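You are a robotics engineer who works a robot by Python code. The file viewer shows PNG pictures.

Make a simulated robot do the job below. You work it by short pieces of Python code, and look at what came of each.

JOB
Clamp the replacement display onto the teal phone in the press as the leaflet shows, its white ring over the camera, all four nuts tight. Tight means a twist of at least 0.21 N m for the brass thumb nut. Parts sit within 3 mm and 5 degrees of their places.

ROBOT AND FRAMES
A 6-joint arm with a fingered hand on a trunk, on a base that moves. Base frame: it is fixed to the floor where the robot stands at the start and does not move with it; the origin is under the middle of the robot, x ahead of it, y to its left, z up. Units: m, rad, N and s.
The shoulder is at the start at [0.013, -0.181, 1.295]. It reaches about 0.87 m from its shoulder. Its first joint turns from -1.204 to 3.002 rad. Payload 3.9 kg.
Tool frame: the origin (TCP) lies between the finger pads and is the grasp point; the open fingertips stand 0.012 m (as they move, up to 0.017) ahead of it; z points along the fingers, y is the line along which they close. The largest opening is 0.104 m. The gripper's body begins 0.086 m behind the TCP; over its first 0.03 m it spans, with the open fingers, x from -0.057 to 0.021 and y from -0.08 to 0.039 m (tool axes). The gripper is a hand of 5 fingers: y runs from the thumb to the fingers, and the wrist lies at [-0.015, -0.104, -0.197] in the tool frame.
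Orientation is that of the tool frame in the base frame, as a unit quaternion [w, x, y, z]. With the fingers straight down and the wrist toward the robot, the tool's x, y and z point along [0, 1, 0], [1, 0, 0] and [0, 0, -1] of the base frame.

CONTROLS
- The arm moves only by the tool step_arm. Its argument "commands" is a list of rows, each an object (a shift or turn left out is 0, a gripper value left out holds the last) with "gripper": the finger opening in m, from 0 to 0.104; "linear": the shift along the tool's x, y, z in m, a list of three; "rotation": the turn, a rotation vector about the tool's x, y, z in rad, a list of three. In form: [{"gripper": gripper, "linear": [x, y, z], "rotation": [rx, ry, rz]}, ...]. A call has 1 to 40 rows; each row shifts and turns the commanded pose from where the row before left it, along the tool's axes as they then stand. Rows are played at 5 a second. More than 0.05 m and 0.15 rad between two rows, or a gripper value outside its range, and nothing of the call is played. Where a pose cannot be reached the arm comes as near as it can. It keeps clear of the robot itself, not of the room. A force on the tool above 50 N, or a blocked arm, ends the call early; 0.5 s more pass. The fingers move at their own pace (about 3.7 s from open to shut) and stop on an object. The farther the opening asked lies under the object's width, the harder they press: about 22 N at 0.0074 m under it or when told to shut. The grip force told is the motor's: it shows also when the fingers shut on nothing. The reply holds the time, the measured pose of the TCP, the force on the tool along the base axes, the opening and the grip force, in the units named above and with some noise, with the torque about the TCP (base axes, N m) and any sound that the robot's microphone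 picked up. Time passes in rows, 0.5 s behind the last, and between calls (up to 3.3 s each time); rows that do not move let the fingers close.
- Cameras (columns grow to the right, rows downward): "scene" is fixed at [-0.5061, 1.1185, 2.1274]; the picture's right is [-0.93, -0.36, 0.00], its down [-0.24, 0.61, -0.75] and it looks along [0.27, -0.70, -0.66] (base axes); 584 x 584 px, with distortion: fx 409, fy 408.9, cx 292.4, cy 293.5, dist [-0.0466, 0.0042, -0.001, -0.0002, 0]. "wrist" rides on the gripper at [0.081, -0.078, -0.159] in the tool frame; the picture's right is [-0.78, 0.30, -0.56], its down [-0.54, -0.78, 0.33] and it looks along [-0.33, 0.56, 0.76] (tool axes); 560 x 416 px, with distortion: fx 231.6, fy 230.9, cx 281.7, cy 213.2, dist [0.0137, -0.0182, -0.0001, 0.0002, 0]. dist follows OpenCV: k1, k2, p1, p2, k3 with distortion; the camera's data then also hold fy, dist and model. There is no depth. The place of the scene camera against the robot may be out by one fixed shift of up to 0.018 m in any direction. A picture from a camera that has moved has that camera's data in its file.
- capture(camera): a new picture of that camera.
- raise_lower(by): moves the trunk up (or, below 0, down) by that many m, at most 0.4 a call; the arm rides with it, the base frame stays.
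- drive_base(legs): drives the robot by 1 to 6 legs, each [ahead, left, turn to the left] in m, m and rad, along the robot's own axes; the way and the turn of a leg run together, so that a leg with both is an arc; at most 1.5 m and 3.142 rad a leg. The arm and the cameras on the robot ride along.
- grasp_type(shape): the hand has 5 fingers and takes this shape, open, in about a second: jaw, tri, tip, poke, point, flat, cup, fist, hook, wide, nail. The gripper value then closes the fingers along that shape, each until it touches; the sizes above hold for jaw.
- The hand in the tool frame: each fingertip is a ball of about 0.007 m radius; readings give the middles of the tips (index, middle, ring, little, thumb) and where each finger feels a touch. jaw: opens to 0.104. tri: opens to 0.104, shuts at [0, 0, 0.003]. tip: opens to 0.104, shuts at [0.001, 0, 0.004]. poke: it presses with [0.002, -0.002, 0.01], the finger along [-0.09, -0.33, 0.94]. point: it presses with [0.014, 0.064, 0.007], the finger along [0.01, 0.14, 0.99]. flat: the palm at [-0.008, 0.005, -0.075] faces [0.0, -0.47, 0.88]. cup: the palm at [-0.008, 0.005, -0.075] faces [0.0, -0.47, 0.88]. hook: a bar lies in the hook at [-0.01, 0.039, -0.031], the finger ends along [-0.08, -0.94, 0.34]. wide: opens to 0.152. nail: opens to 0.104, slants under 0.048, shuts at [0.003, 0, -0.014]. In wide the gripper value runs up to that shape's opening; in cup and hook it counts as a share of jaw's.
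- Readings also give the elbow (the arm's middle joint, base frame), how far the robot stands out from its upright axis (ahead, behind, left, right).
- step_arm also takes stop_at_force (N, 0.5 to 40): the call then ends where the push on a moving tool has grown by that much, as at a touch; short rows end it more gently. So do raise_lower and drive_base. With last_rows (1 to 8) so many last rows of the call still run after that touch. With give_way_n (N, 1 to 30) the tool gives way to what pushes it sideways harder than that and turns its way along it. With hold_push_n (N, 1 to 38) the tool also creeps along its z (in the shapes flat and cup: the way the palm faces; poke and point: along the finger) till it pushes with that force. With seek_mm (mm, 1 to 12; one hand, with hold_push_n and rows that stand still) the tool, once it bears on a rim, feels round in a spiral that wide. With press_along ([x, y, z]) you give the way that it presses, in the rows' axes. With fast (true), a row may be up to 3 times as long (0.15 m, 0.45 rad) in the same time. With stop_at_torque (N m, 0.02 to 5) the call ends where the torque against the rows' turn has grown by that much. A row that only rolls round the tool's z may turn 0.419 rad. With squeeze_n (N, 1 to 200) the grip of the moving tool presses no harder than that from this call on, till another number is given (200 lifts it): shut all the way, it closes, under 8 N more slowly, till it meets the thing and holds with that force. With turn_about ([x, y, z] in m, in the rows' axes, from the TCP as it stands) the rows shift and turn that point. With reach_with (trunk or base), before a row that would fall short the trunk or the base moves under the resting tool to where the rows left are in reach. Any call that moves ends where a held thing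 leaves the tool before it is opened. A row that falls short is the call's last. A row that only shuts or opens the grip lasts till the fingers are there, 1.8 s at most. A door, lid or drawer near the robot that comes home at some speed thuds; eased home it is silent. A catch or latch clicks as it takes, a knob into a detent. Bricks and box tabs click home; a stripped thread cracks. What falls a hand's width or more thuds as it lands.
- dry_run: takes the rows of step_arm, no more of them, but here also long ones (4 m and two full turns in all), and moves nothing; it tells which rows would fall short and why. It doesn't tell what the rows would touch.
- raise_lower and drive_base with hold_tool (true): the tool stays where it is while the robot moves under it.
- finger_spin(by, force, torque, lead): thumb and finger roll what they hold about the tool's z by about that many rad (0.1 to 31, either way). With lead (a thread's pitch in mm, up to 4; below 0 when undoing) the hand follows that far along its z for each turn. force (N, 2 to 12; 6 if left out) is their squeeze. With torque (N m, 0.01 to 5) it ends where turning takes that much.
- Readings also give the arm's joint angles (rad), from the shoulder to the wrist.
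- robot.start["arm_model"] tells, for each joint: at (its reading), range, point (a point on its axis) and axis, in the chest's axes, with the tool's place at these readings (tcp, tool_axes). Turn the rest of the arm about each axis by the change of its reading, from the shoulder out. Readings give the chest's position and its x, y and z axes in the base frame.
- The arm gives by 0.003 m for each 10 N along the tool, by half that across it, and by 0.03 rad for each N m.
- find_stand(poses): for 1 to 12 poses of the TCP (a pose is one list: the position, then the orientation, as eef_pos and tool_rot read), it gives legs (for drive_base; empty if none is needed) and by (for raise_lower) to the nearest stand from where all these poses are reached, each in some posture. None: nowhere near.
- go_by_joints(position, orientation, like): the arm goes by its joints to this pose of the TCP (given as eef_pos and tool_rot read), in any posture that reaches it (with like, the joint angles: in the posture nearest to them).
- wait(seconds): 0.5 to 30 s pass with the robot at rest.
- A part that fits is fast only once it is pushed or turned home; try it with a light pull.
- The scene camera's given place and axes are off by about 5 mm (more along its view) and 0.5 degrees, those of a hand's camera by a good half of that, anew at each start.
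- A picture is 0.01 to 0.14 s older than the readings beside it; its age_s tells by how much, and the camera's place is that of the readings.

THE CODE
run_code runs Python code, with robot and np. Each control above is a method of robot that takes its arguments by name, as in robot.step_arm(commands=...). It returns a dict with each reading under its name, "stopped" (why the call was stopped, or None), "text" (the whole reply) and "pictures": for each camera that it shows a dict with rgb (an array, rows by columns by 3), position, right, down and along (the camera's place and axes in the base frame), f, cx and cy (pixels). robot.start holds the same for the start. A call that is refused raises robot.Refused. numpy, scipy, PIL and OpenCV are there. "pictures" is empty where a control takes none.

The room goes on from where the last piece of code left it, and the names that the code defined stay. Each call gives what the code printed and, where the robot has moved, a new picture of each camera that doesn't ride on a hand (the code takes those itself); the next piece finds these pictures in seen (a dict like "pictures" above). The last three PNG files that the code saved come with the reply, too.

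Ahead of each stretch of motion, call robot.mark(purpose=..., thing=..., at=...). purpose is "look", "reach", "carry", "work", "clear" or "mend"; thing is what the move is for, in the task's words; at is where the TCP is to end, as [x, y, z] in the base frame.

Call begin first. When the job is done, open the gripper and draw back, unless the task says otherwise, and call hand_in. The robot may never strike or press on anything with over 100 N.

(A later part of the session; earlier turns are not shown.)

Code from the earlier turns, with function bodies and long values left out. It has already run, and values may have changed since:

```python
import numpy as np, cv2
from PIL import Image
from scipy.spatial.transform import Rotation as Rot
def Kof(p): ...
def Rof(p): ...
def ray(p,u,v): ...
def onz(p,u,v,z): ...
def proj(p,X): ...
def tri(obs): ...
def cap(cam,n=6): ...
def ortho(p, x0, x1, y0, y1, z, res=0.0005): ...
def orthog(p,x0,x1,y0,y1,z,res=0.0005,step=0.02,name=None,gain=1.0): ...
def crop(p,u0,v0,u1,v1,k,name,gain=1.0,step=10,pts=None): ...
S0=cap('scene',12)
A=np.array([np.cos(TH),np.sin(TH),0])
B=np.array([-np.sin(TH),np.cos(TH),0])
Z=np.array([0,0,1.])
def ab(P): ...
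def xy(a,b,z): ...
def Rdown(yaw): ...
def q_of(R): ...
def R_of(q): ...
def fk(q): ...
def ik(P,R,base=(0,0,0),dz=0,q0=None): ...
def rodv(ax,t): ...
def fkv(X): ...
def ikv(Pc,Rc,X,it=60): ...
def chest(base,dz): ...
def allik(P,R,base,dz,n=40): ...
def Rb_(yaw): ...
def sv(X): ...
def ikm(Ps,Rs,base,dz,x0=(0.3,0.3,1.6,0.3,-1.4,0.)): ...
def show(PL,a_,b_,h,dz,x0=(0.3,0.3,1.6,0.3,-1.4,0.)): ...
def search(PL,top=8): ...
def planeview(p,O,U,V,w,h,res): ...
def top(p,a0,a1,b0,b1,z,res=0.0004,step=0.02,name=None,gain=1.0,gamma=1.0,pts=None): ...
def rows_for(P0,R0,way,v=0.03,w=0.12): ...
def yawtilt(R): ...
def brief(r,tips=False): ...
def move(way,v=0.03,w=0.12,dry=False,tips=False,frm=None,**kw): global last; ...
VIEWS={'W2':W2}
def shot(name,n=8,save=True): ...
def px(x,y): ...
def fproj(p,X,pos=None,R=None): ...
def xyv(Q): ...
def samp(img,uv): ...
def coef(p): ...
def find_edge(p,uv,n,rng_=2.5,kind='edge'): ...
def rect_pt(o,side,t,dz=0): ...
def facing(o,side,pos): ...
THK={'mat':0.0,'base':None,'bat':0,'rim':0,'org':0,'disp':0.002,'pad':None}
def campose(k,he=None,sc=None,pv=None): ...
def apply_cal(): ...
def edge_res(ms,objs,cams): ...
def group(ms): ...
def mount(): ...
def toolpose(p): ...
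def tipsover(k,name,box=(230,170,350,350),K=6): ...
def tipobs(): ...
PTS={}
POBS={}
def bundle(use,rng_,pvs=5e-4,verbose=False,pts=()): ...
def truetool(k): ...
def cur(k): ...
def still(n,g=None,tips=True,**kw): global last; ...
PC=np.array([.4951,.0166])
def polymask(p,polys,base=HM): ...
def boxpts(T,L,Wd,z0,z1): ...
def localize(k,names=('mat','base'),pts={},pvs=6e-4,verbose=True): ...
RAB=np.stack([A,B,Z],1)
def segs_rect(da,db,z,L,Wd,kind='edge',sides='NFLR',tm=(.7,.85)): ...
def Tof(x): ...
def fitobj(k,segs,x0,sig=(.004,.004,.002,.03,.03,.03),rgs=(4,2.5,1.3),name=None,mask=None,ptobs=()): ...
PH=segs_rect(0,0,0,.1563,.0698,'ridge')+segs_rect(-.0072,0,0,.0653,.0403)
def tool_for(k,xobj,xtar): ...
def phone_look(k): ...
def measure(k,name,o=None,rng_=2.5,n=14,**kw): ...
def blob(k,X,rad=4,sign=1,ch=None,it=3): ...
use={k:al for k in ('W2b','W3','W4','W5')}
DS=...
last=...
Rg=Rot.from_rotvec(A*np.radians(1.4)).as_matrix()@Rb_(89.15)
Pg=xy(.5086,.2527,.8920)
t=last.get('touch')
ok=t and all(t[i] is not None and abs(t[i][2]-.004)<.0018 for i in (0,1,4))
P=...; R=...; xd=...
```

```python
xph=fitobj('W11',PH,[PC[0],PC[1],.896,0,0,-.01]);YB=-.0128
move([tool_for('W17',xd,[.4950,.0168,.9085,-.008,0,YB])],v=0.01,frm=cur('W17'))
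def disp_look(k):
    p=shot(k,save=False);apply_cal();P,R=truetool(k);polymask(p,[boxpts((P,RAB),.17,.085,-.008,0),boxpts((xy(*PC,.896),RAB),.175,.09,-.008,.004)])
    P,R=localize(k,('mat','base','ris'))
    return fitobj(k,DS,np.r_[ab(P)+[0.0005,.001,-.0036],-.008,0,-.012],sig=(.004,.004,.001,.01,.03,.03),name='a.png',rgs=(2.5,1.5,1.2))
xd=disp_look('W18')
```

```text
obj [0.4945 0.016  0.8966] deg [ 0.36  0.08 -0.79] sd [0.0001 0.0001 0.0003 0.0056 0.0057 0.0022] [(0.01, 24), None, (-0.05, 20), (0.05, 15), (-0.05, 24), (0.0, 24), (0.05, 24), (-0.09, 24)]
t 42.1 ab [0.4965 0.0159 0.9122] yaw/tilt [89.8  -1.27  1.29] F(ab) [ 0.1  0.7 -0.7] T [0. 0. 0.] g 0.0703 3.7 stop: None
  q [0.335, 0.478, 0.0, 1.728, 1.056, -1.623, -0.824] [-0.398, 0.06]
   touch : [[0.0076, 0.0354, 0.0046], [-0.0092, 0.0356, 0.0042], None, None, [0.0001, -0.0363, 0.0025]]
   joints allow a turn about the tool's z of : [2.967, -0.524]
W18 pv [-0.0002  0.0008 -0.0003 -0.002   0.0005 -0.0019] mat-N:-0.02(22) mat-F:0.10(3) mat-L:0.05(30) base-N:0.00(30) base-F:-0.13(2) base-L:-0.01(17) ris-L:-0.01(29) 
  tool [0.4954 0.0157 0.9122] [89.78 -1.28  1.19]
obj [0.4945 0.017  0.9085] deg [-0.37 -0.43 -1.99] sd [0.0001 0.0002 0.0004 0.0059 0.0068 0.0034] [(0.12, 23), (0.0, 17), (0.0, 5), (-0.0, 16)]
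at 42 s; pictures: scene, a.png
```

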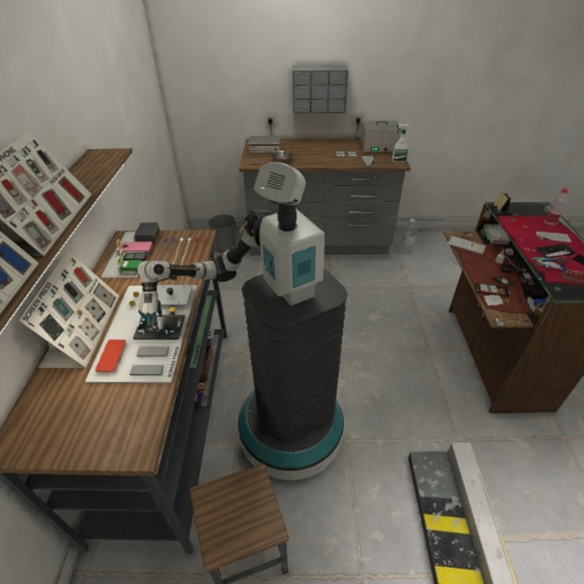

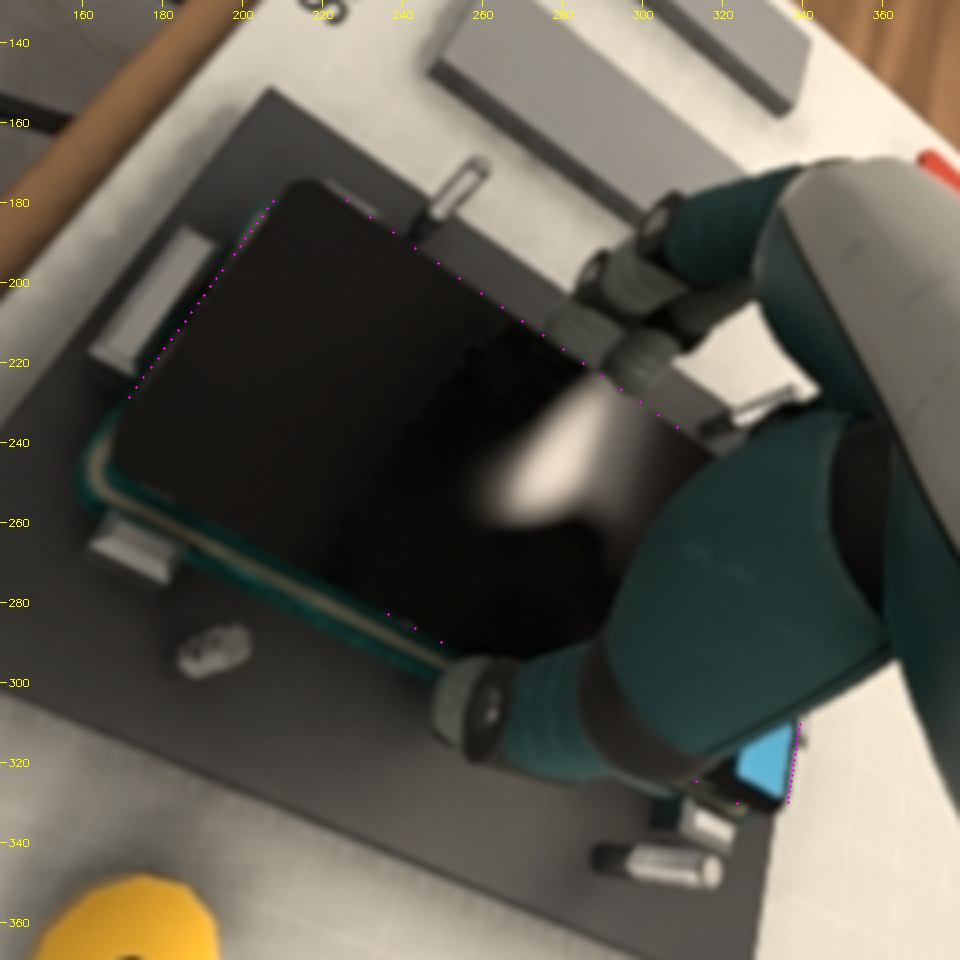

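```python
move([tool_for('W18',xd,[.4948,.0165,.906,-.007,-.002,YB-.002]),tool_for('W18',xd,[.4948,.0165,.8978,-.007,-.002,YB-.002])],v=0.0015,frm=cur('W18'),stop_at_force=3.5,tips=True)
xd=disp_look('W19')
top(VIEWS['W19'],.395,.60,-.06,.09,.900,res=0.0002,name='b.png',gamma=0.55,step=0.01)
```

```text
t 44.3 ab [0.4944 0.0153 0.9057] yaw/tilt [91.08 -1.3   1.17] F(ab) [ 0.2 -0.7  0.8] T [-0.07  0.03  0.01] g 0.0695 4.4 stop: stopped in row 8: the force on the tool changed by as much as was asked; the commanded pose now lies on the row's line, as far along as the tool got
  q [0.339, 0.469, 0.0, 1.703, 1.056, -1.627, -0.857] [-0.398, 0.06]
  tips [[0.0081, 0.0411, 0.0041], [-0.0087, 0.0407, 0.0029], [-0.0252, -0.0055, -0.0618], [-0.0361, -0.0073, -0.0683], [0.0002, -0.0424, 0.0028]]
   touch : [[0.008, 0.0356, 0.0065], [-0.0086, 0.035, 0.0047], None, None, [-0.0001, -0.0376, 0.0051]]
   joints allow a turn about the tool's z of : [2.967, -0.524]
   stopped in row 8 : the force on the tool changed by as much as was asked; the commanded pose now lies on the row's line, as far along as the tool got
W19 pv [-0.0006  0.0006  0.0011 -0.0016 -0.0003 -0.0003] mat-N:-0.00(22) mat-F:0.13(2) mat-L:0.05(30) base-N:0.07(30) base-F:-0.17(2) base-L:0.00(15) ris-L:0.00(29) 
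  tool [0.4953 0.0155 0.9058] [90.98 -1.38  1.13]
obj [0.4955 0.0158 0.9017] deg [-0.51 -2.29  0.08] sd [0.0001 0.0002 0.0003 0.0058 0.0065 0.0028] [(-0.02, 23), (0.05, 17), (-0.05, 15), (-0.01, 15)]
at 44 s; pictures: scene, a.png, b.png
```

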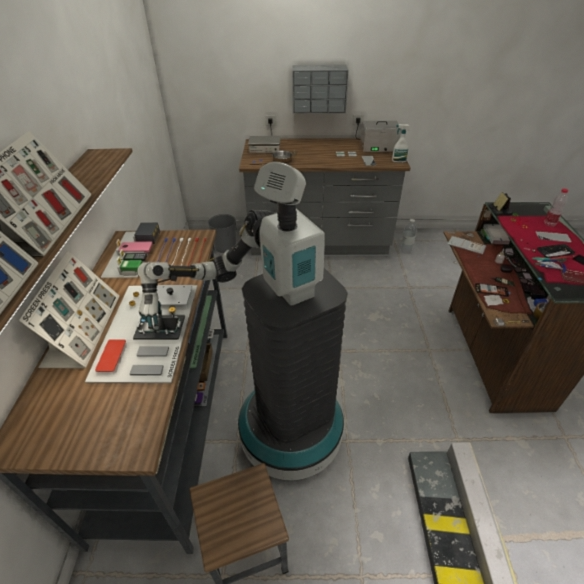

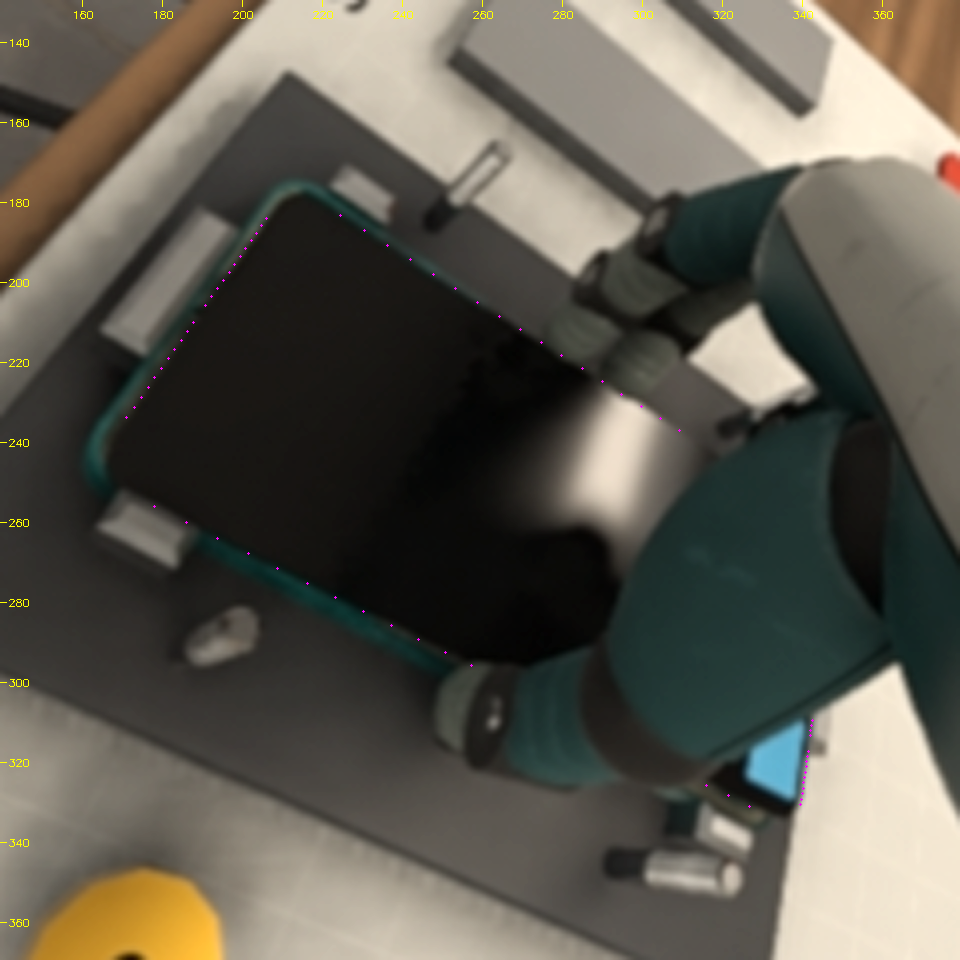

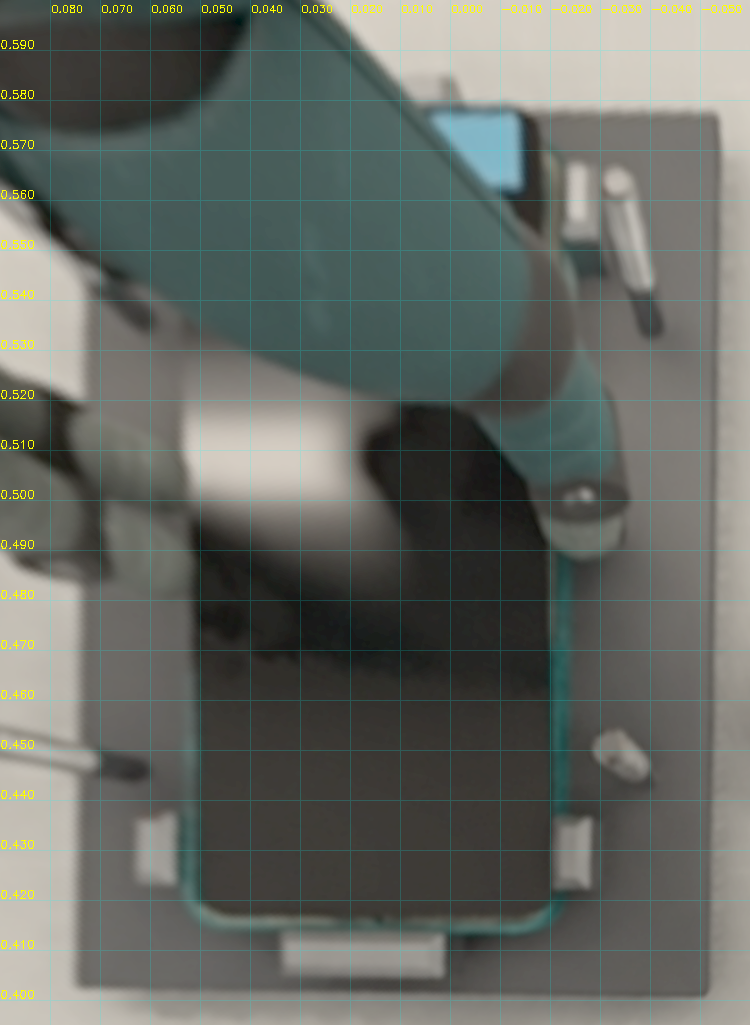

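```python
P,R=cur('W19');R2=Rot.from_rotvec(Z*np.radians(-.6)).as_matrix()@R;P2=P+xy(-.0005,.0003,0)
move([(P2,R2),(P2,R2),(P2,R2,.072),(P2,R2,.0755),(P2,R2,.079),(P2,R2,.084)],frm=(P,R),tips=True)
robot.mark(purpose='clear',thing='replacement display',at=xy(.497,.017,.95).tolist())
move([(P2+Z*.006,R2,None,.006),(xy(.497,.017,.95),Rb_(89.5),None,.015)],frm=(P2,R2))
p=shot('W20',save=False);apply_cal();polymask(p,[boxpts((xy(*PC,.898),RAB),.175,.09,-.012,.006)])
localize('W20',('mat','base','ris'))
xd=fitobj('W20',DS,[.495,.0163,.8987,0,0,-.012],sig=(.004,.004,.001,.01,.01,.03),name='a.png',rgs=(2,1.5,1.2))
top(p,.395,.60,-.06,.09,.898,res=0.0002,name='b.png',gamma=0.55,step=0.01)
```

```text
t 46.1 ab [0.4945 0.0158 0.9068] yaw/tilt [90.63 -1.5   1.33] F(ab) [-1.1 -0.1 -0.6] T [0.03 0.01 0.  ] g 0.084 0.0 stop: None
  q [0.332, 0.471, 0.0, 1.71, 1.056, -1.621, -0.848] [-0.398, 0.06]
  tips [[0.0084, 0.0492, 0.0037], [-0.0093, 0.0491, 0.0042], [-0.0249, -0.0069, -0.0558], [-0.0361, -0.0085, -0.0614], [0.0001, -0.0501, 0.0039]]
   mean force : [-0.25, 0.04, 0.45]
   joints allow a turn about the tool's z of : [2.967, -0.524]
t 47.4 ab [0.4976 0.0171 0.9494] yaw/tilt [89.35 -0.16 -0.2 ] F(ab) [-0.1 -0.3 -0.4] T [ 0.02 -0.01  0.01] g 0.084 0.1 stop: None
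  q [0.372, 0.494, 0.0, 1.806, 1.052, -1.695, -0.74] [-0.398, 0.06]
   joints allow a turn about the tool's z of : [2.793, -0.524]
W20 pv [ 0.0002  0.0004 -0.0005 -0.0015  0.0014 -0.0014] mat-N:0.00(23) mat-F:0.10(4) mat-L:0.00(21) base-N:-0.00(30) base-F:-0.12(2) base-L:-0.00(26) ris-L:0.05(26) 
  tool [0.4963 0.0167 0.9499] [89.28 -0.21 -0.22]
obj [0.4958 0.0161 0.8986] deg [-0.02 -0.24 -0.09] sd [0.0001 0.0002 0.0007 0.0085 0.0083 0.0036] [(-0.0, 24), (-0.01, 18), (-0.0, 13), None]
at 47 s; pictures: scene, a.png, b.png
```

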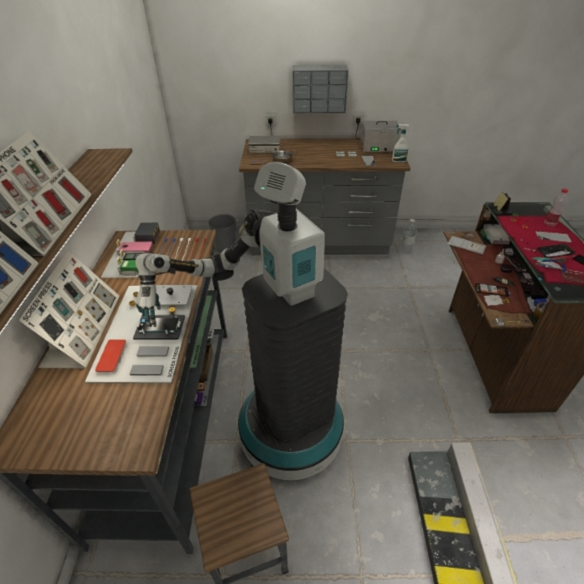

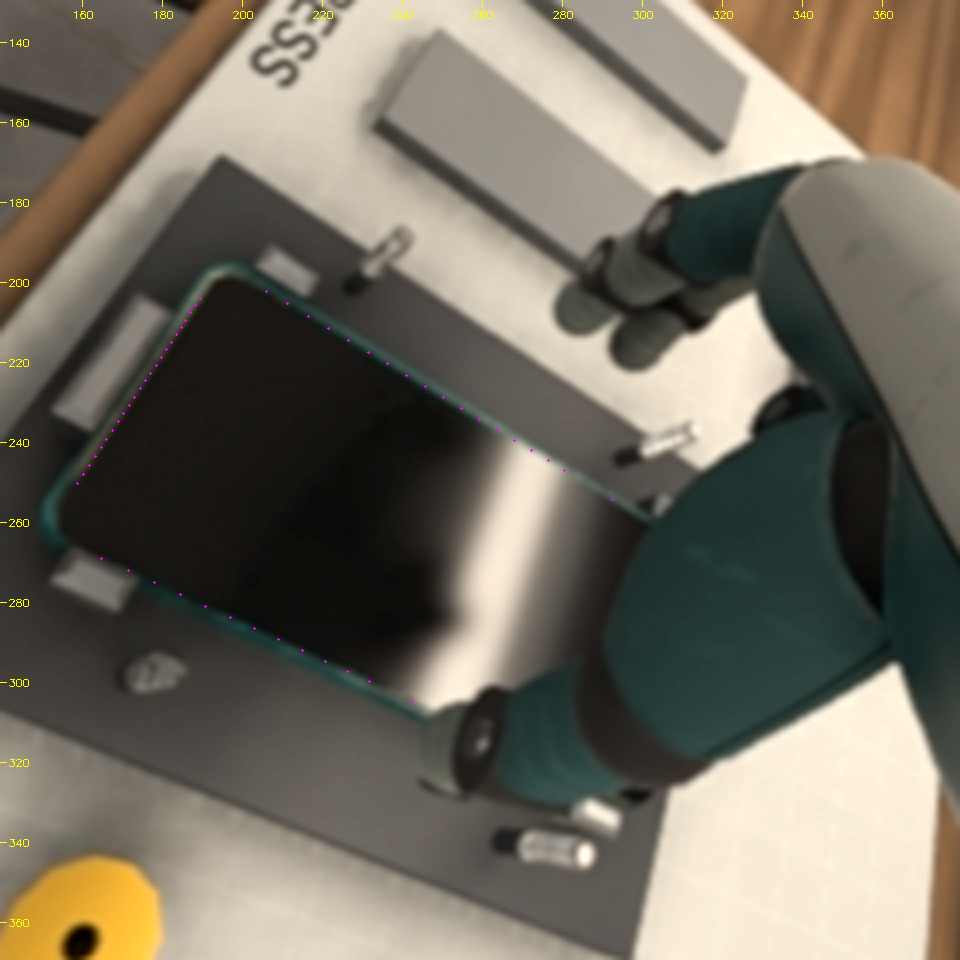

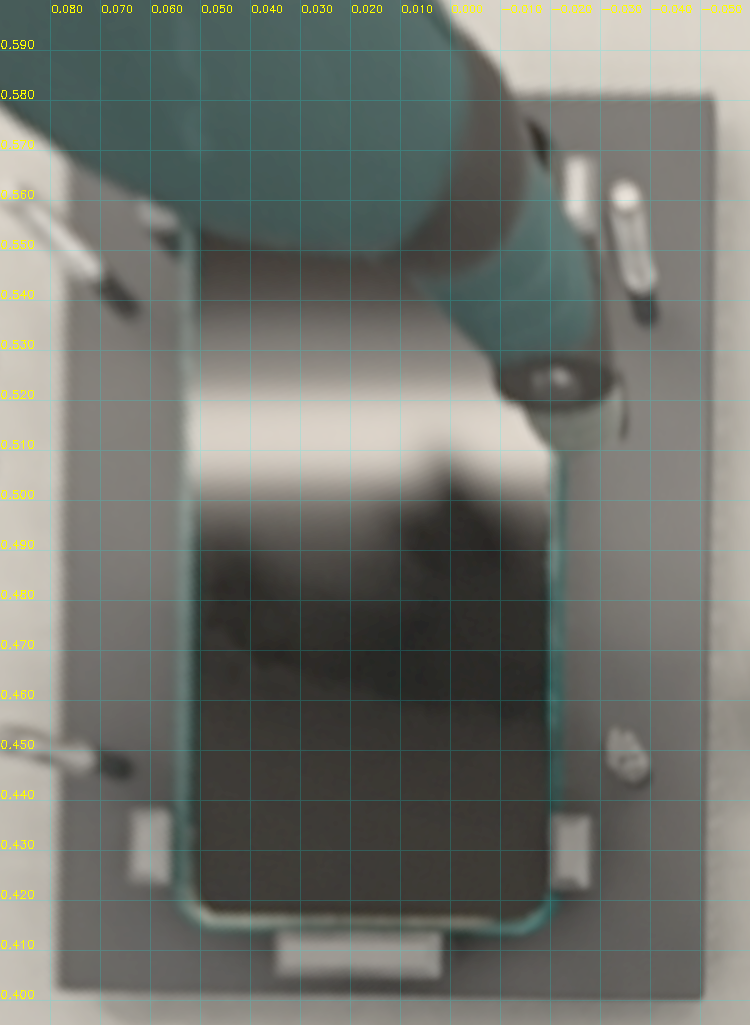

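```python
robot.mark(purpose='reach',thing='red pad',at=xy(.6535,.1745,.894).tolist())
way=[(xy(.51,.03,.958),Rb_(82),.087),(xy(.615,.14,.958),Rb_(20))]
move(way+[(xy(.6535,.1745,.94),Rb_(-.6)),(xy(.6535,.1745,.893),Rb_(-.6))],frm=cur('W20'),dry=True)
move(way,frm=cur('W20'),w=.14)
p=shot('W21');apply_cal();localize('W21',('mat','base','ris','pad'))
top(p,.48,.60,-.06,.09,.8986,res=0.00015,name='b.png',gamma=0.6,step=0.01)
```

```text
17 every row is in reach
fingertips at the last pose, as now bent (base frame): [[0.587, 0.428, 0.889], [0.594, 0.412, 0.889], [0.547, 0.377, 0.948], [0.55, 0.366, 0.955], [0.498, 0.385, 0.889]]
t 49.7 ab [0.6153 0.1409 0.9579] yaw/tilt [20.09  0.08 -0.08] F(ab) [-0.3  0.  -0.3] T [ 0.   -0.02 -0.01] g 0.0868 0.1 stop: None
  q [0.691, -0.049, 0.0, 1.3, -0.152, -1.344, 0.164] [-0.398, 0.06]
   joints allow a turn about the tool's z of : [1.396, -1.396]
W21 pv [-0.0008 -0.0002 -0.0005 -0.0001 -0.0022 -0.0007] mat-F:0.00(11) mat-L:-0.01(19) base-F:0.05(21) ris-F:-0.05(30) ris-R:0.03(18) pad-N:1.15(25) pad-F:-0.25(30) pad-L:-0.00(30) 
  tool [0.6144 0.142  0.9578] [20.18 -0.15 -0.06]
at 50 s; pictures: scene, W21.png, b.png
```

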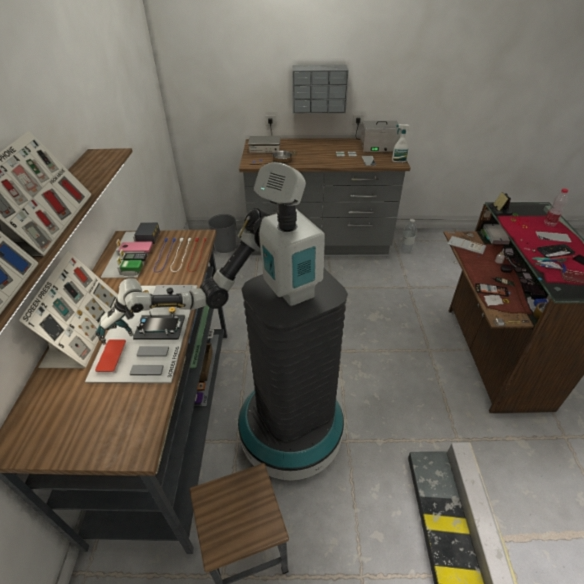

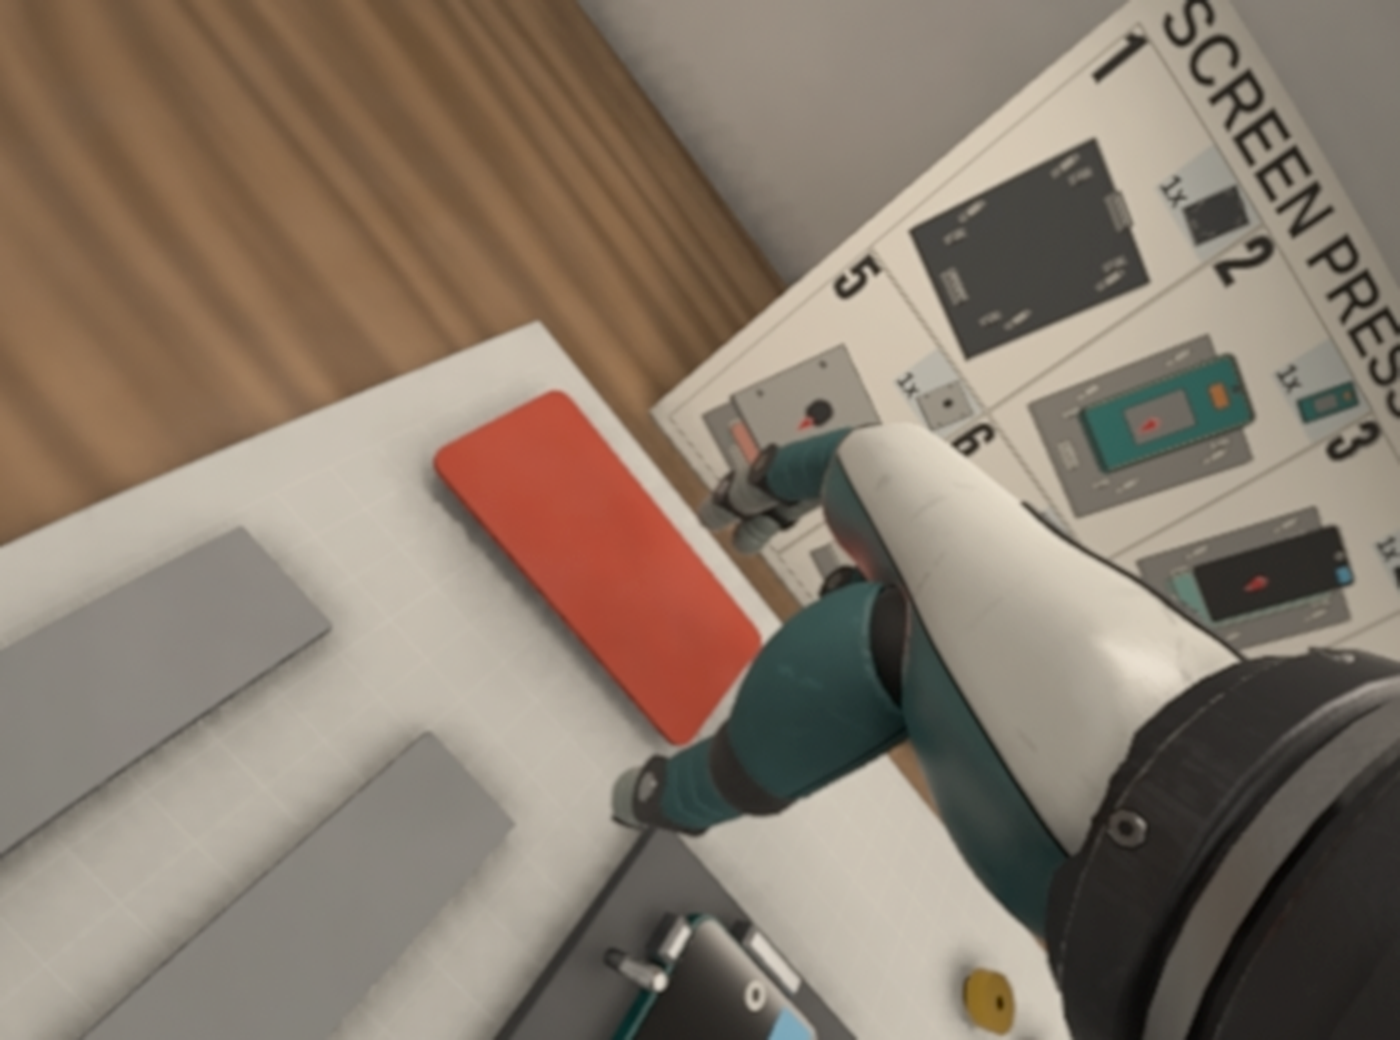

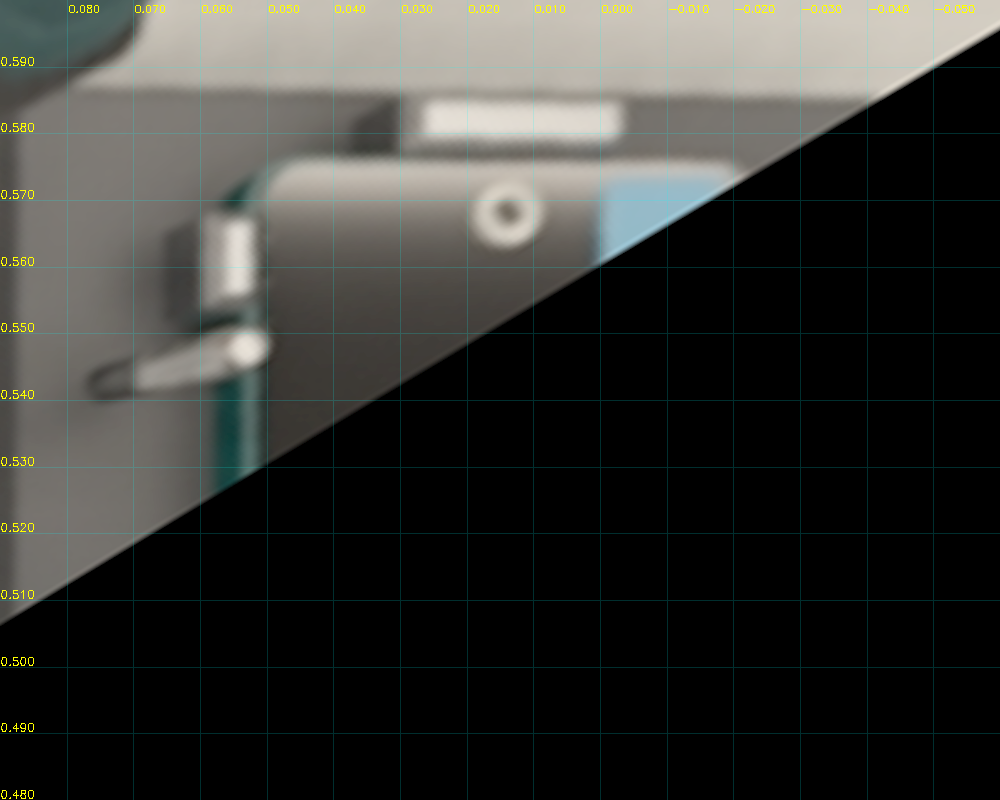

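```python
S21=cap('scene',8);VIEWS['S21']=S21;apply_cal()
aa=np.arange(.44,.565,.001)
for k,b,z in (('S0',.253,.8888),('S21',.016,.8986)):
    pr=np.mean([samp(coef(VIEWS[k]),fproj(VIEWS[k],xyv(np.stack([aa,aa*0+b+d,aa*0+z],1)))).mean(1) for d in (-.015,0,.015)],0);w=np.clip(pr-(pr.max()+pr.min())/2,0,None);print(k,(aa*w).sum()/w.sum(),pr[::8].round())
for n,q in dict(sNL=(.4485,.0715,.922),sFL=(.543,.070,.922),sFR=(.5417,-.038,.922),sNR=(.447,-.0368,.922)).items(): PTS[n]=np.array(q)
def tiles(items,name,h=12,K=8,gamma=.7):
    ims=[]
    for k,X,lab in items:
        p=VIEWS[k];uv=fproj(p,xyv(X));u,v=uv[0].round().astype(int);pad=cv2.copyMakeBorder(p['rgb'],60,60,60,60,cv2.BORDER_CONSTANT)
        im=cv2.resize((255*(pad[v+60-h:v+61+h,u+60-h:u+61+h]/255.)**gamma).astype(np.uint8),None,fx=K,fy=K,interpolation=cv2.INTER_CUBIC)
        for q in uv: cv2.circle(im,(int((q[0]-u+h+.5)*K),int((q[1]-v+h+.5)*K)),1,(255,0,255),-1)
        if lab in POBS and k in POBS[lab]: q=POBS[lab][k];cv2.circle(im,(int((q[0]-u+h+.5)*K),int((q[1]-v+h+.5)*K)),2,(0,0,255),1)
        cv2.putText(im,'%s %s %d,%d'%(k,lab,u,v),(2,12),0,.4,(255,255,0),1);ims.append(im)
    nc=max(1,1400//ims[0].shape[1]);nc=min(nc,len(ims))
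    while len(ims)%nc: ims.append(ims[0]*0)
    Image.fromarray(np.vstack([np.hstack(ims[i:i+nc]) for i in range(0,len(ims),nc)])).save(name)
SV=dict(sNL=['W2b','W3','W4','W5','W9','W11'],sFL=['W2b','W3','W4','W5','W21','W11'],sFR=['W2b','W3','W7','W9','W11','W19'],sNR=['W2b','W3','W7','W9','W11','W19'])
tiles([(k,PTS[n],n) for n,v in SV.items() for k in v],'a.png')
```

```text
S0 0.5046085899872087 [ 39.  42.  47.  56.  72. 102. 147. 179. 188. 181. 154. 108.  78.  64.  52.  39.]
S21 0.5139314103636776 [ 37.  40.  43.  47.  55.  69.  95. 140. 175. 186. 182. 160. 115.  74.  51.  57.]
at 50 s; pictures: a.png
```

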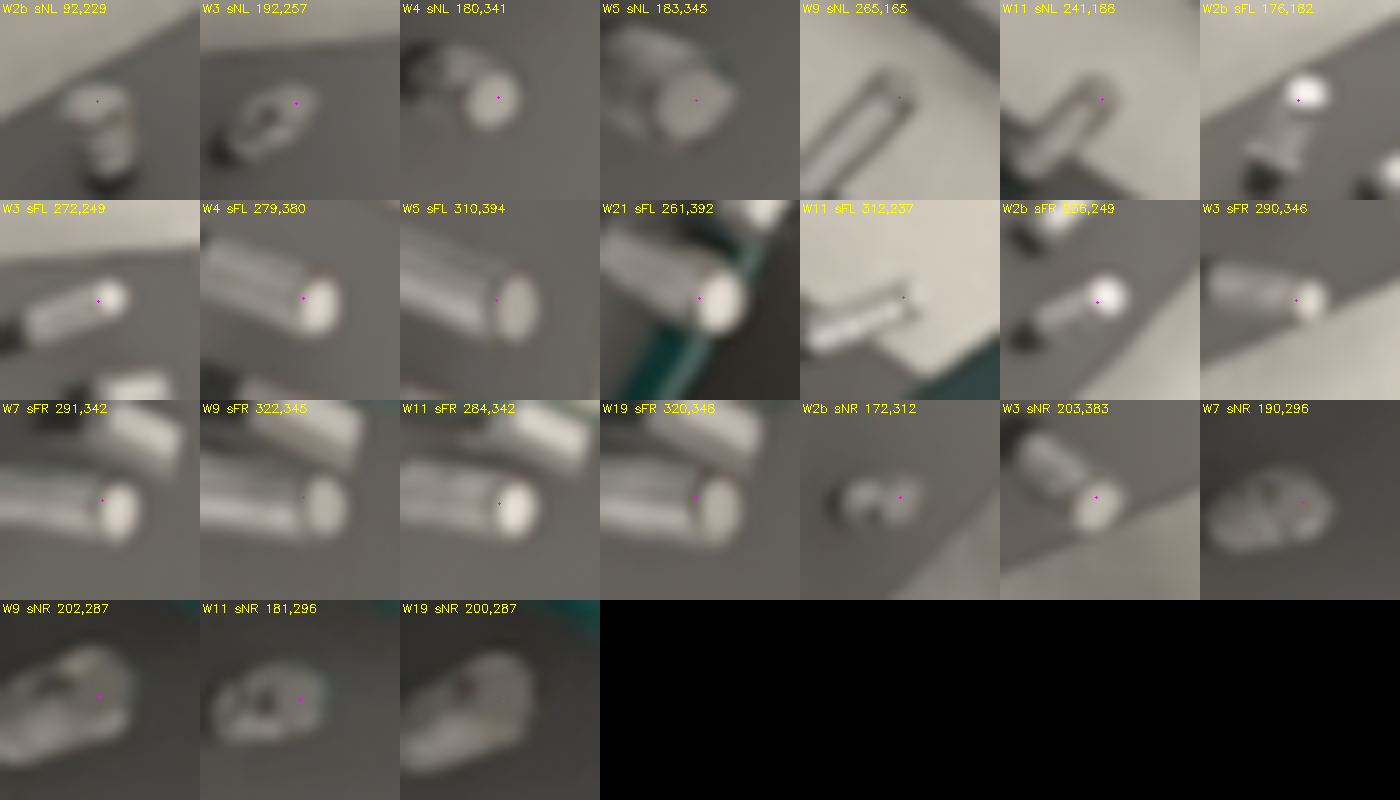

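```python
def tp(u,v,x,y,h=12,K=8): return np.array([u-h+(x%200)/K-.5,v-h+(y%200)/K-.5])
POBS['sNL']={'W4':tp(180,341,493,100),'W5':tp(183,345,688,106)}
POBS['sFL']={'W2b':tp(176,182,1307,92),'W3':tp(272,249,111,297),'W4':tp(279,380,321,306),'W5':tp(310,394,517,307),'W21':tp(261,392,722,302)}
POBS['sFR']={'W2b':tp(236,249,1107,296),'W3':tp(290,346,1311,302),'W7':tp(291,342,120,512),'W9':tp(322,345,326,509),'W11':tp(284,342,516,510),'W19':tp(320,348,722,509)}
POBS['sNR']={'W2b':tp(172,312,899,502),'W3':tp(203,383,1097,507)}
use['W19']=['mat','base','ris'];use['W21']=['mat','base','ris','pad']
THK['pad']=0.005
bundle(use,1.5,verbose=2,pts=['sNL','sFL','sFR','sNR'])
uv=blob('W21',[.568,.0138,.8986],8);us=blob('S21',[.568,.016,.8986],2.5)
print(uv,[ab(onz(VIEWS['W21'],*uv,z)) for z in (.898,.900,.902)])
top(VIEWS['W21'],.52,.60,-.03,.09,.8986,res=0.0001,name='b.png',gamma=0.6,step=0.005)
```

```text
cost 186.76515226344554 HE [-0.0005  0.0003 -0.0007 -0.0006  0.0034  0.0027] [0.0002 0.0003 0.0005 0.001  0.0008 0.0012] 
SC [ 0.0058  0.0071  0.0106 -0.0036 -0.004   0.0151]
base [ 0.4949  0.0163  0.8885 -0.0141  0.1896  0.1359] [0.0003 0.0003 0.0006 0.0016 0.0003 0.0003]
bat [ 0.4844  0.1515  0.8946 -0.014   0.0655  0.0404] [0.0003 0.0003 0.0007 0.0026 0.0002 0.0001]
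disp [ 0.5086  0.2527  0.8894 -0.0146  0.1578  0.0711] [0.0004 0.0005 0.0006 0.002  0.0003 0.0002]
mat [ 0.5498  0.0156  0.8774 -0.0141  0.3292  0.5588] [0.0004 0.0003 0.0006 0.0015 0.0006 0.0011]
org [ 0.5472  0.151   0.894  -0.0185  0.015   0.0248] [0.0006 0.0005 0.001  0.0083 0.0001 0.0002]
pad [ 0.6536  0.1739  0.8925 -0.0109  0.0701  0.1614] [0.0006 0.0004 0.0006 0.0022 0.0002 0.0003]
rim [ 0.4917  0.1514  0.8945 -0.0135  0.1568  0.07  ] [0.0004 0.0004 0.0008 0.0017 0.0004 0.0002]
ris [ 0.4976  0.1508  0.8877 -0.0156  0.1082  0.0456] [0.0171 0.0004 0.0006 0.0024 0.0343 0.0002]
sNL [0.4456 0.0708 0.933 ]
sFL [0.5436 0.0695 0.9249]
sFR [ 0.5423 -0.0385  0.9247]
sNR [ 0.446  -0.0368  0.926 ]
[[-0.0004  0.     -0.0006 -0.0001 -0.0006 -0.0012]
 [ 0.      0.0004 -0.0005  0.0007  0.0006 -0.0007]
 [-0.0004  0.      0.0001 -0.0003 -0.0001 -0.0001]
 [ 0.      0.0006  0.0005  0.0005 -0.0006  0.0008]
 [ 0.      0.      0.     -0.     -0.      0.0001]
 [-0.0001 -0.0001  0.001  -0.0004  0.0004  0.0009]
 [ 0.0011 -0.0003 -0.001  -0.0006  0.0012 -0.0002]
 [ 0.0007  0.0007 -0.0004  0.0002  0.0009  0.0003]
 [ 0.0002 -0.0005 -0.0007 -0.0005 -0.0005  0.0005]
 [-0.0005  0.0006  0.001  -0.0009 -0.0001  0.0002]
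 [-0.0008  0.0001 -0.0001  0.     -0.0008  0.0001]]
W2b-pad-N:0.44(14) W3-disp-N:-0.29(14) W5-pad-N:-0.58(6) S0-mat-R:-0.21(14) S0-base-F:0.21(14) S0-pad-N:0.89(7) W12-mat-L:0.22(7) W21-pad-N:1.45(14)

[303.595  396.0543] [array([0.5703, 0.0121, 0.898 ]), array([0.5697, 0.0137, 0.9   ]), array([0.5692, 0.0154, 0.902 ])]
at 50 s; pictures: b.png
```

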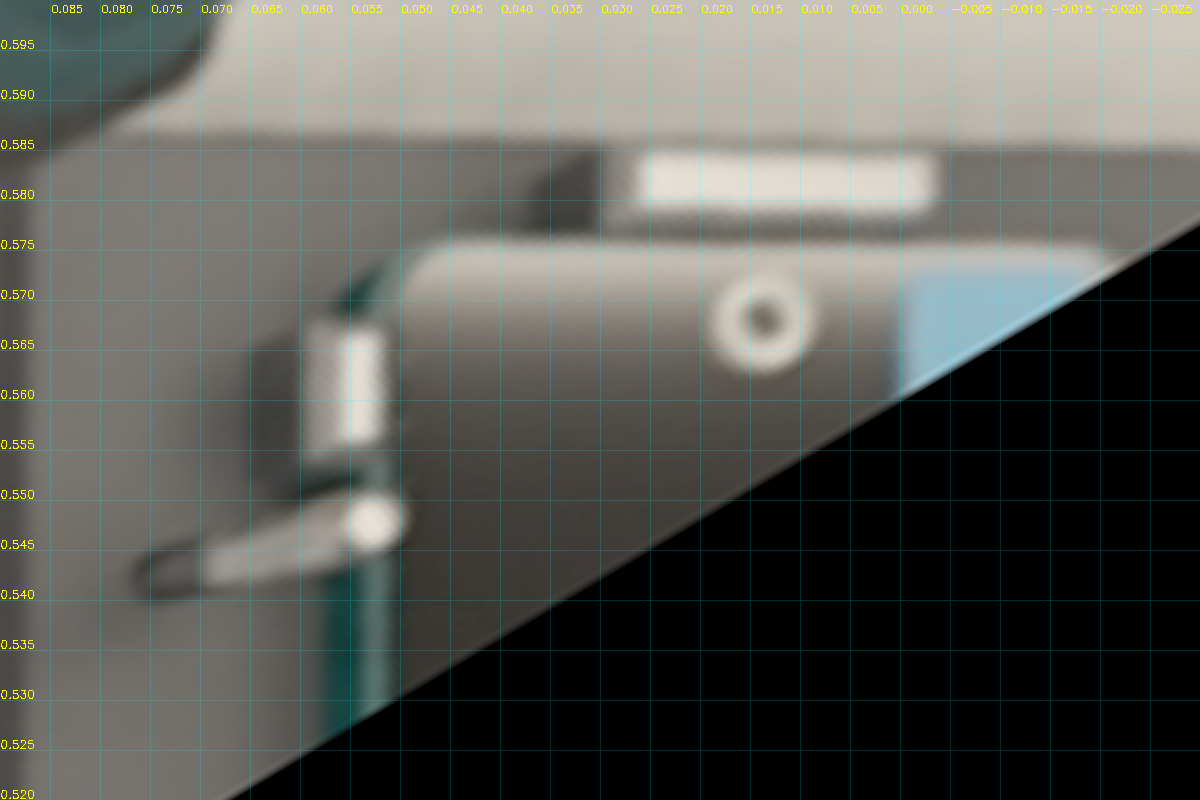

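```python
def hl(k,b,z,a0,a1):
    aa=np.arange(a0,a1,.0005);p=VIEWS[k];pr=samp(coef(p),fproj(p,xyv(np.stack([aa,aa*0+b,aa*0+z],1)))).mean(1);c=ab(p['position'])
    h=(pr.max()+pr.min())/2;i=np.where(pr>h)[0];e=np.array([aa[i[0]],aa[pr.argmax()],aa[i[-1]]]);t=(1.3466-z)/(c[2]-z);bl=b+(b-c[1])*t
    print(k,b,'a',e,'lamp a',e+(e-c[0])*t-.0141*bl,'b',round(bl,2),'max',pr.max().round())
hl('S0',.253,.8894,.45,.56);hl('S0',.235,.8894,.45,.56);hl('S0',.27,.8894,.45,.56)
for b in (0,.016,.035): hl('S21',b,.8986,.45,.56)
for b in (-.01,.016,.04): hl('W20',b,.8986,.48,.52 if b<0 else .545)
hl('W12',.220,.8894,.49,.53);hl('W21',.035,.8986,.55,.575)
top(VIEWS['W12'],.42,.60,.20,.30,.8894,res=0.0002,name='a.png',gamma=0.6,step=0.01)
Image.fromarray(np.hstack([top(S0,.40,.60,.20,.30,.8894,res=0.0002,step=0.01,gamma=.7),top(S21,.40,.60,-.04,.07,.8986,res=0.0002,step=0.01,gamma=.7)])).save('b.png')
```

```text
S0 0.253 a [0.483  0.5045 0.5265] lamp a [0.6896 0.7191 0.7493] b -0.11 max 189.0
S0 0.235 a [0.482 0.504 0.527] lamp a [0.6886 0.7188 0.7504] b -0.13 max 188.0
S0 0.27 a [0.4825 0.5055 0.5275] lamp a [0.6886 0.7202 0.7504] b -0.09 max 187.0
S21 0 a [0.492 0.514 0.536] lamp a [0.7041 0.7342 0.7643] b -0.45 max 187.0
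S21 0.016 a [0.492  0.5145 0.536 ] lamp a [0.7038 0.7346 0.764 ] b -0.43 max 188.0
S21 0.035 a [0.4915 0.513  0.536 ] lamp a [0.7028 0.7322 0.7637] b -0.4 max 185.0
W20 -0.01 a [0.504 0.513 0.52 ] lamp a [0.6924 0.7205 0.7423] b 0.1 max 183.0
W20 0.016 a [0.503  0.5125 0.5245] lamp a [0.6881 0.7178 0.7552] b 0.18 max 181.0
W20 0.04 a [0.5025 0.5135 0.5245] lamp a [0.6855 0.7198 0.7542] b 0.25 max 178.0
W12 0.22 a [0.51   0.516  0.5255] lamp a [0.713  0.7337 0.7665] b 0.34 max 118.0
W21 0.035 a [0.569  0.574  0.5745] lamp a [0.6886 0.7038 0.7054] b -0.29 max 153.0
at 50 s; pictures: a.png, b.png
```

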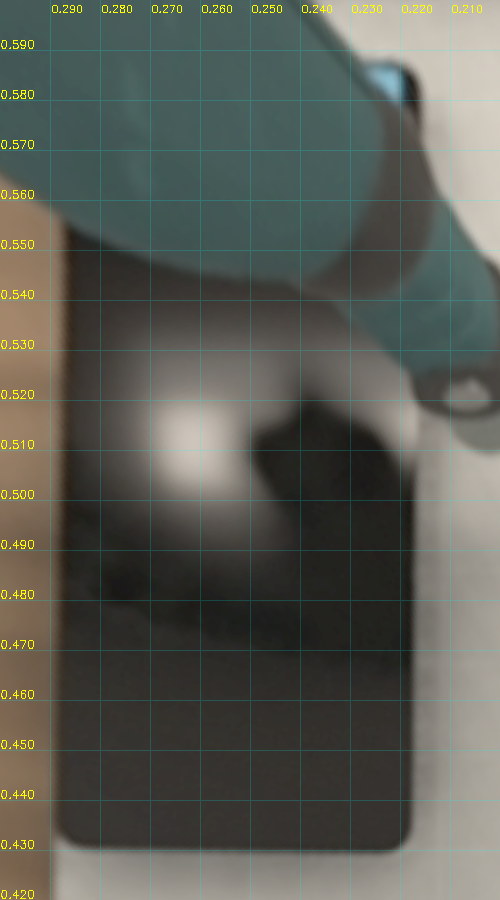

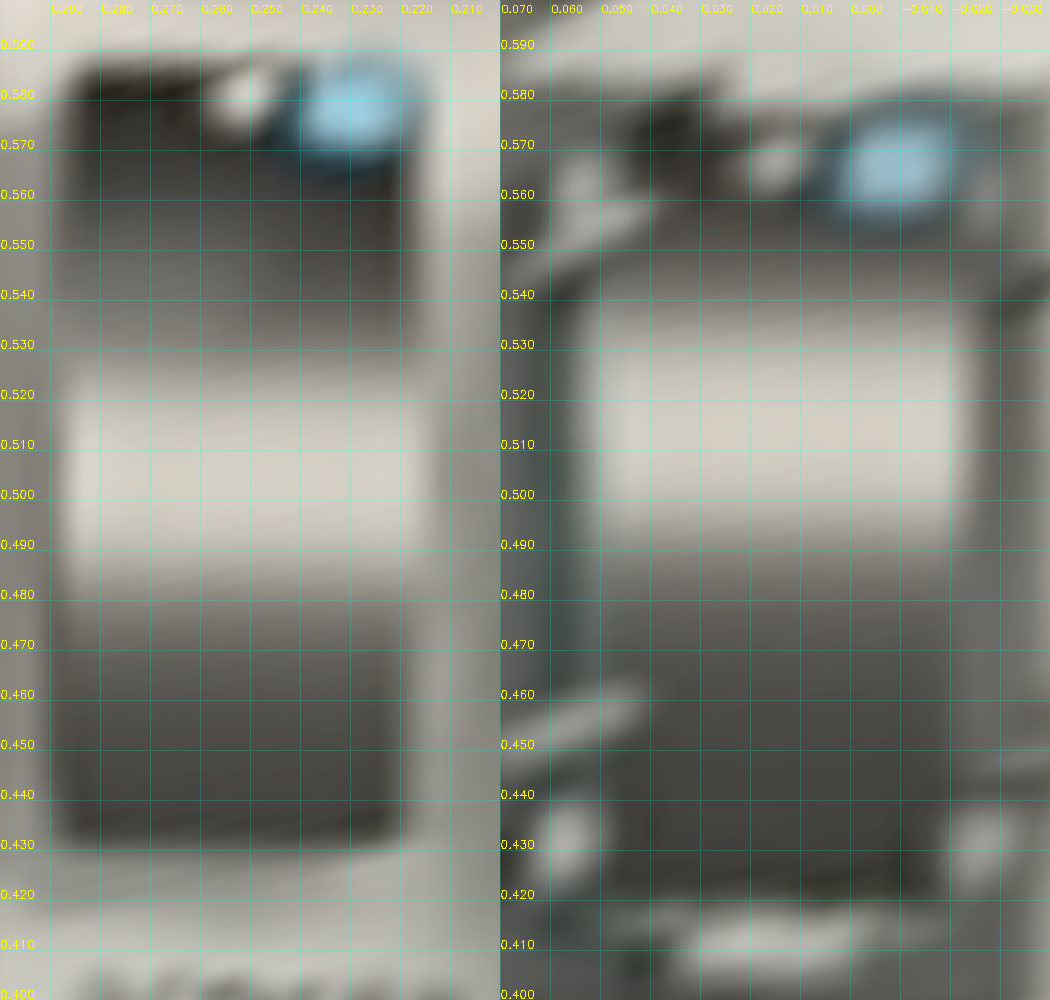

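```python
Rt=Rb_(10);th_=np.array([0,-.0515,0])
Pt=lambda z: xy(.556,.015,z)-Rt@th_
robot.mark(purpose='work',thing='replacement display',at=Pt(.908).tolist())
move([(Pt(.948)+B*.008,Rt),(Pt(.917),Rt,None,.016)],frm=cur('W21'))
move([(Pt(.904),Rt)],v=.0015,stop_at_force=4,tips=True)
VIEWS['S22']=cap('scene',6);p=shot('W22');apply_cal()
for b in (0,.016,.035): hl('S22',b,.8986,.45,.54)
```

```text
t 51.5 ab [0.6076 0.0231 0.917 ] yaw/tilt [10.09  0.12  0.4 ] F(ab) [1.  0.8 1.1] T [ 0.01 -0.    0.01] g 0.0868 0.0 stop: None
  q [0.469, 0.159, 0.0, 1.506, -0.042, -1.344, 0.307] [-0.398, 0.06]
   joints allow a turn about the tool's z of : [1.745, -1.745]
t 53.8 ab [0.6066 0.0233 0.9094] yaw/tilt [10.09 -0.02 -0.16] F(ab) [-0.2 -0.9  0.8] T [ 0.    0.01 -0.01] g 0.0869 0.1 stop: stopped in row 9: the force on the tool changed by as much as was asked; the commanded pose now lies on the row's line, as far along as the tool got
  q [0.463, 0.154, 0.0, 1.491, -0.052, -1.328, 0.305] [-0.398, 0.06]
  tips [[0.0085, 0.0514, 0.0047], [-0.0086, 0.0514, 0.0043], [-0.0245, -0.0071, -0.0551], [-0.0361, -0.0085, -0.0614], [-0.0004, -0.0522, 0.0033]]
   touch : [None, None, None, None, [-0.0005, -0.052, 0.0105]]
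   joints allow a turn about the tool's z of : [1.745, -1.745]
   stopped in row 9 : the force on the tool changed by as much as was asked; the commanded pose now lies on the row's line, as far along as the tool got
S22 0 a [0.481  0.5015 0.5235] lamp a [0.6891 0.7171 0.7472] b -0.45 max 183.0
S22 0.016 a [0.481 0.502 0.524] lamp a [0.6888 0.7175 0.7476] b -0.43 max 183.0
S22 0.035 a [0.481  0.5035 0.5235] lamp a [0.6884 0.7192 0.7466] b -0.4 max 184.0
at 54 s; pictures: scene, W22.png
```

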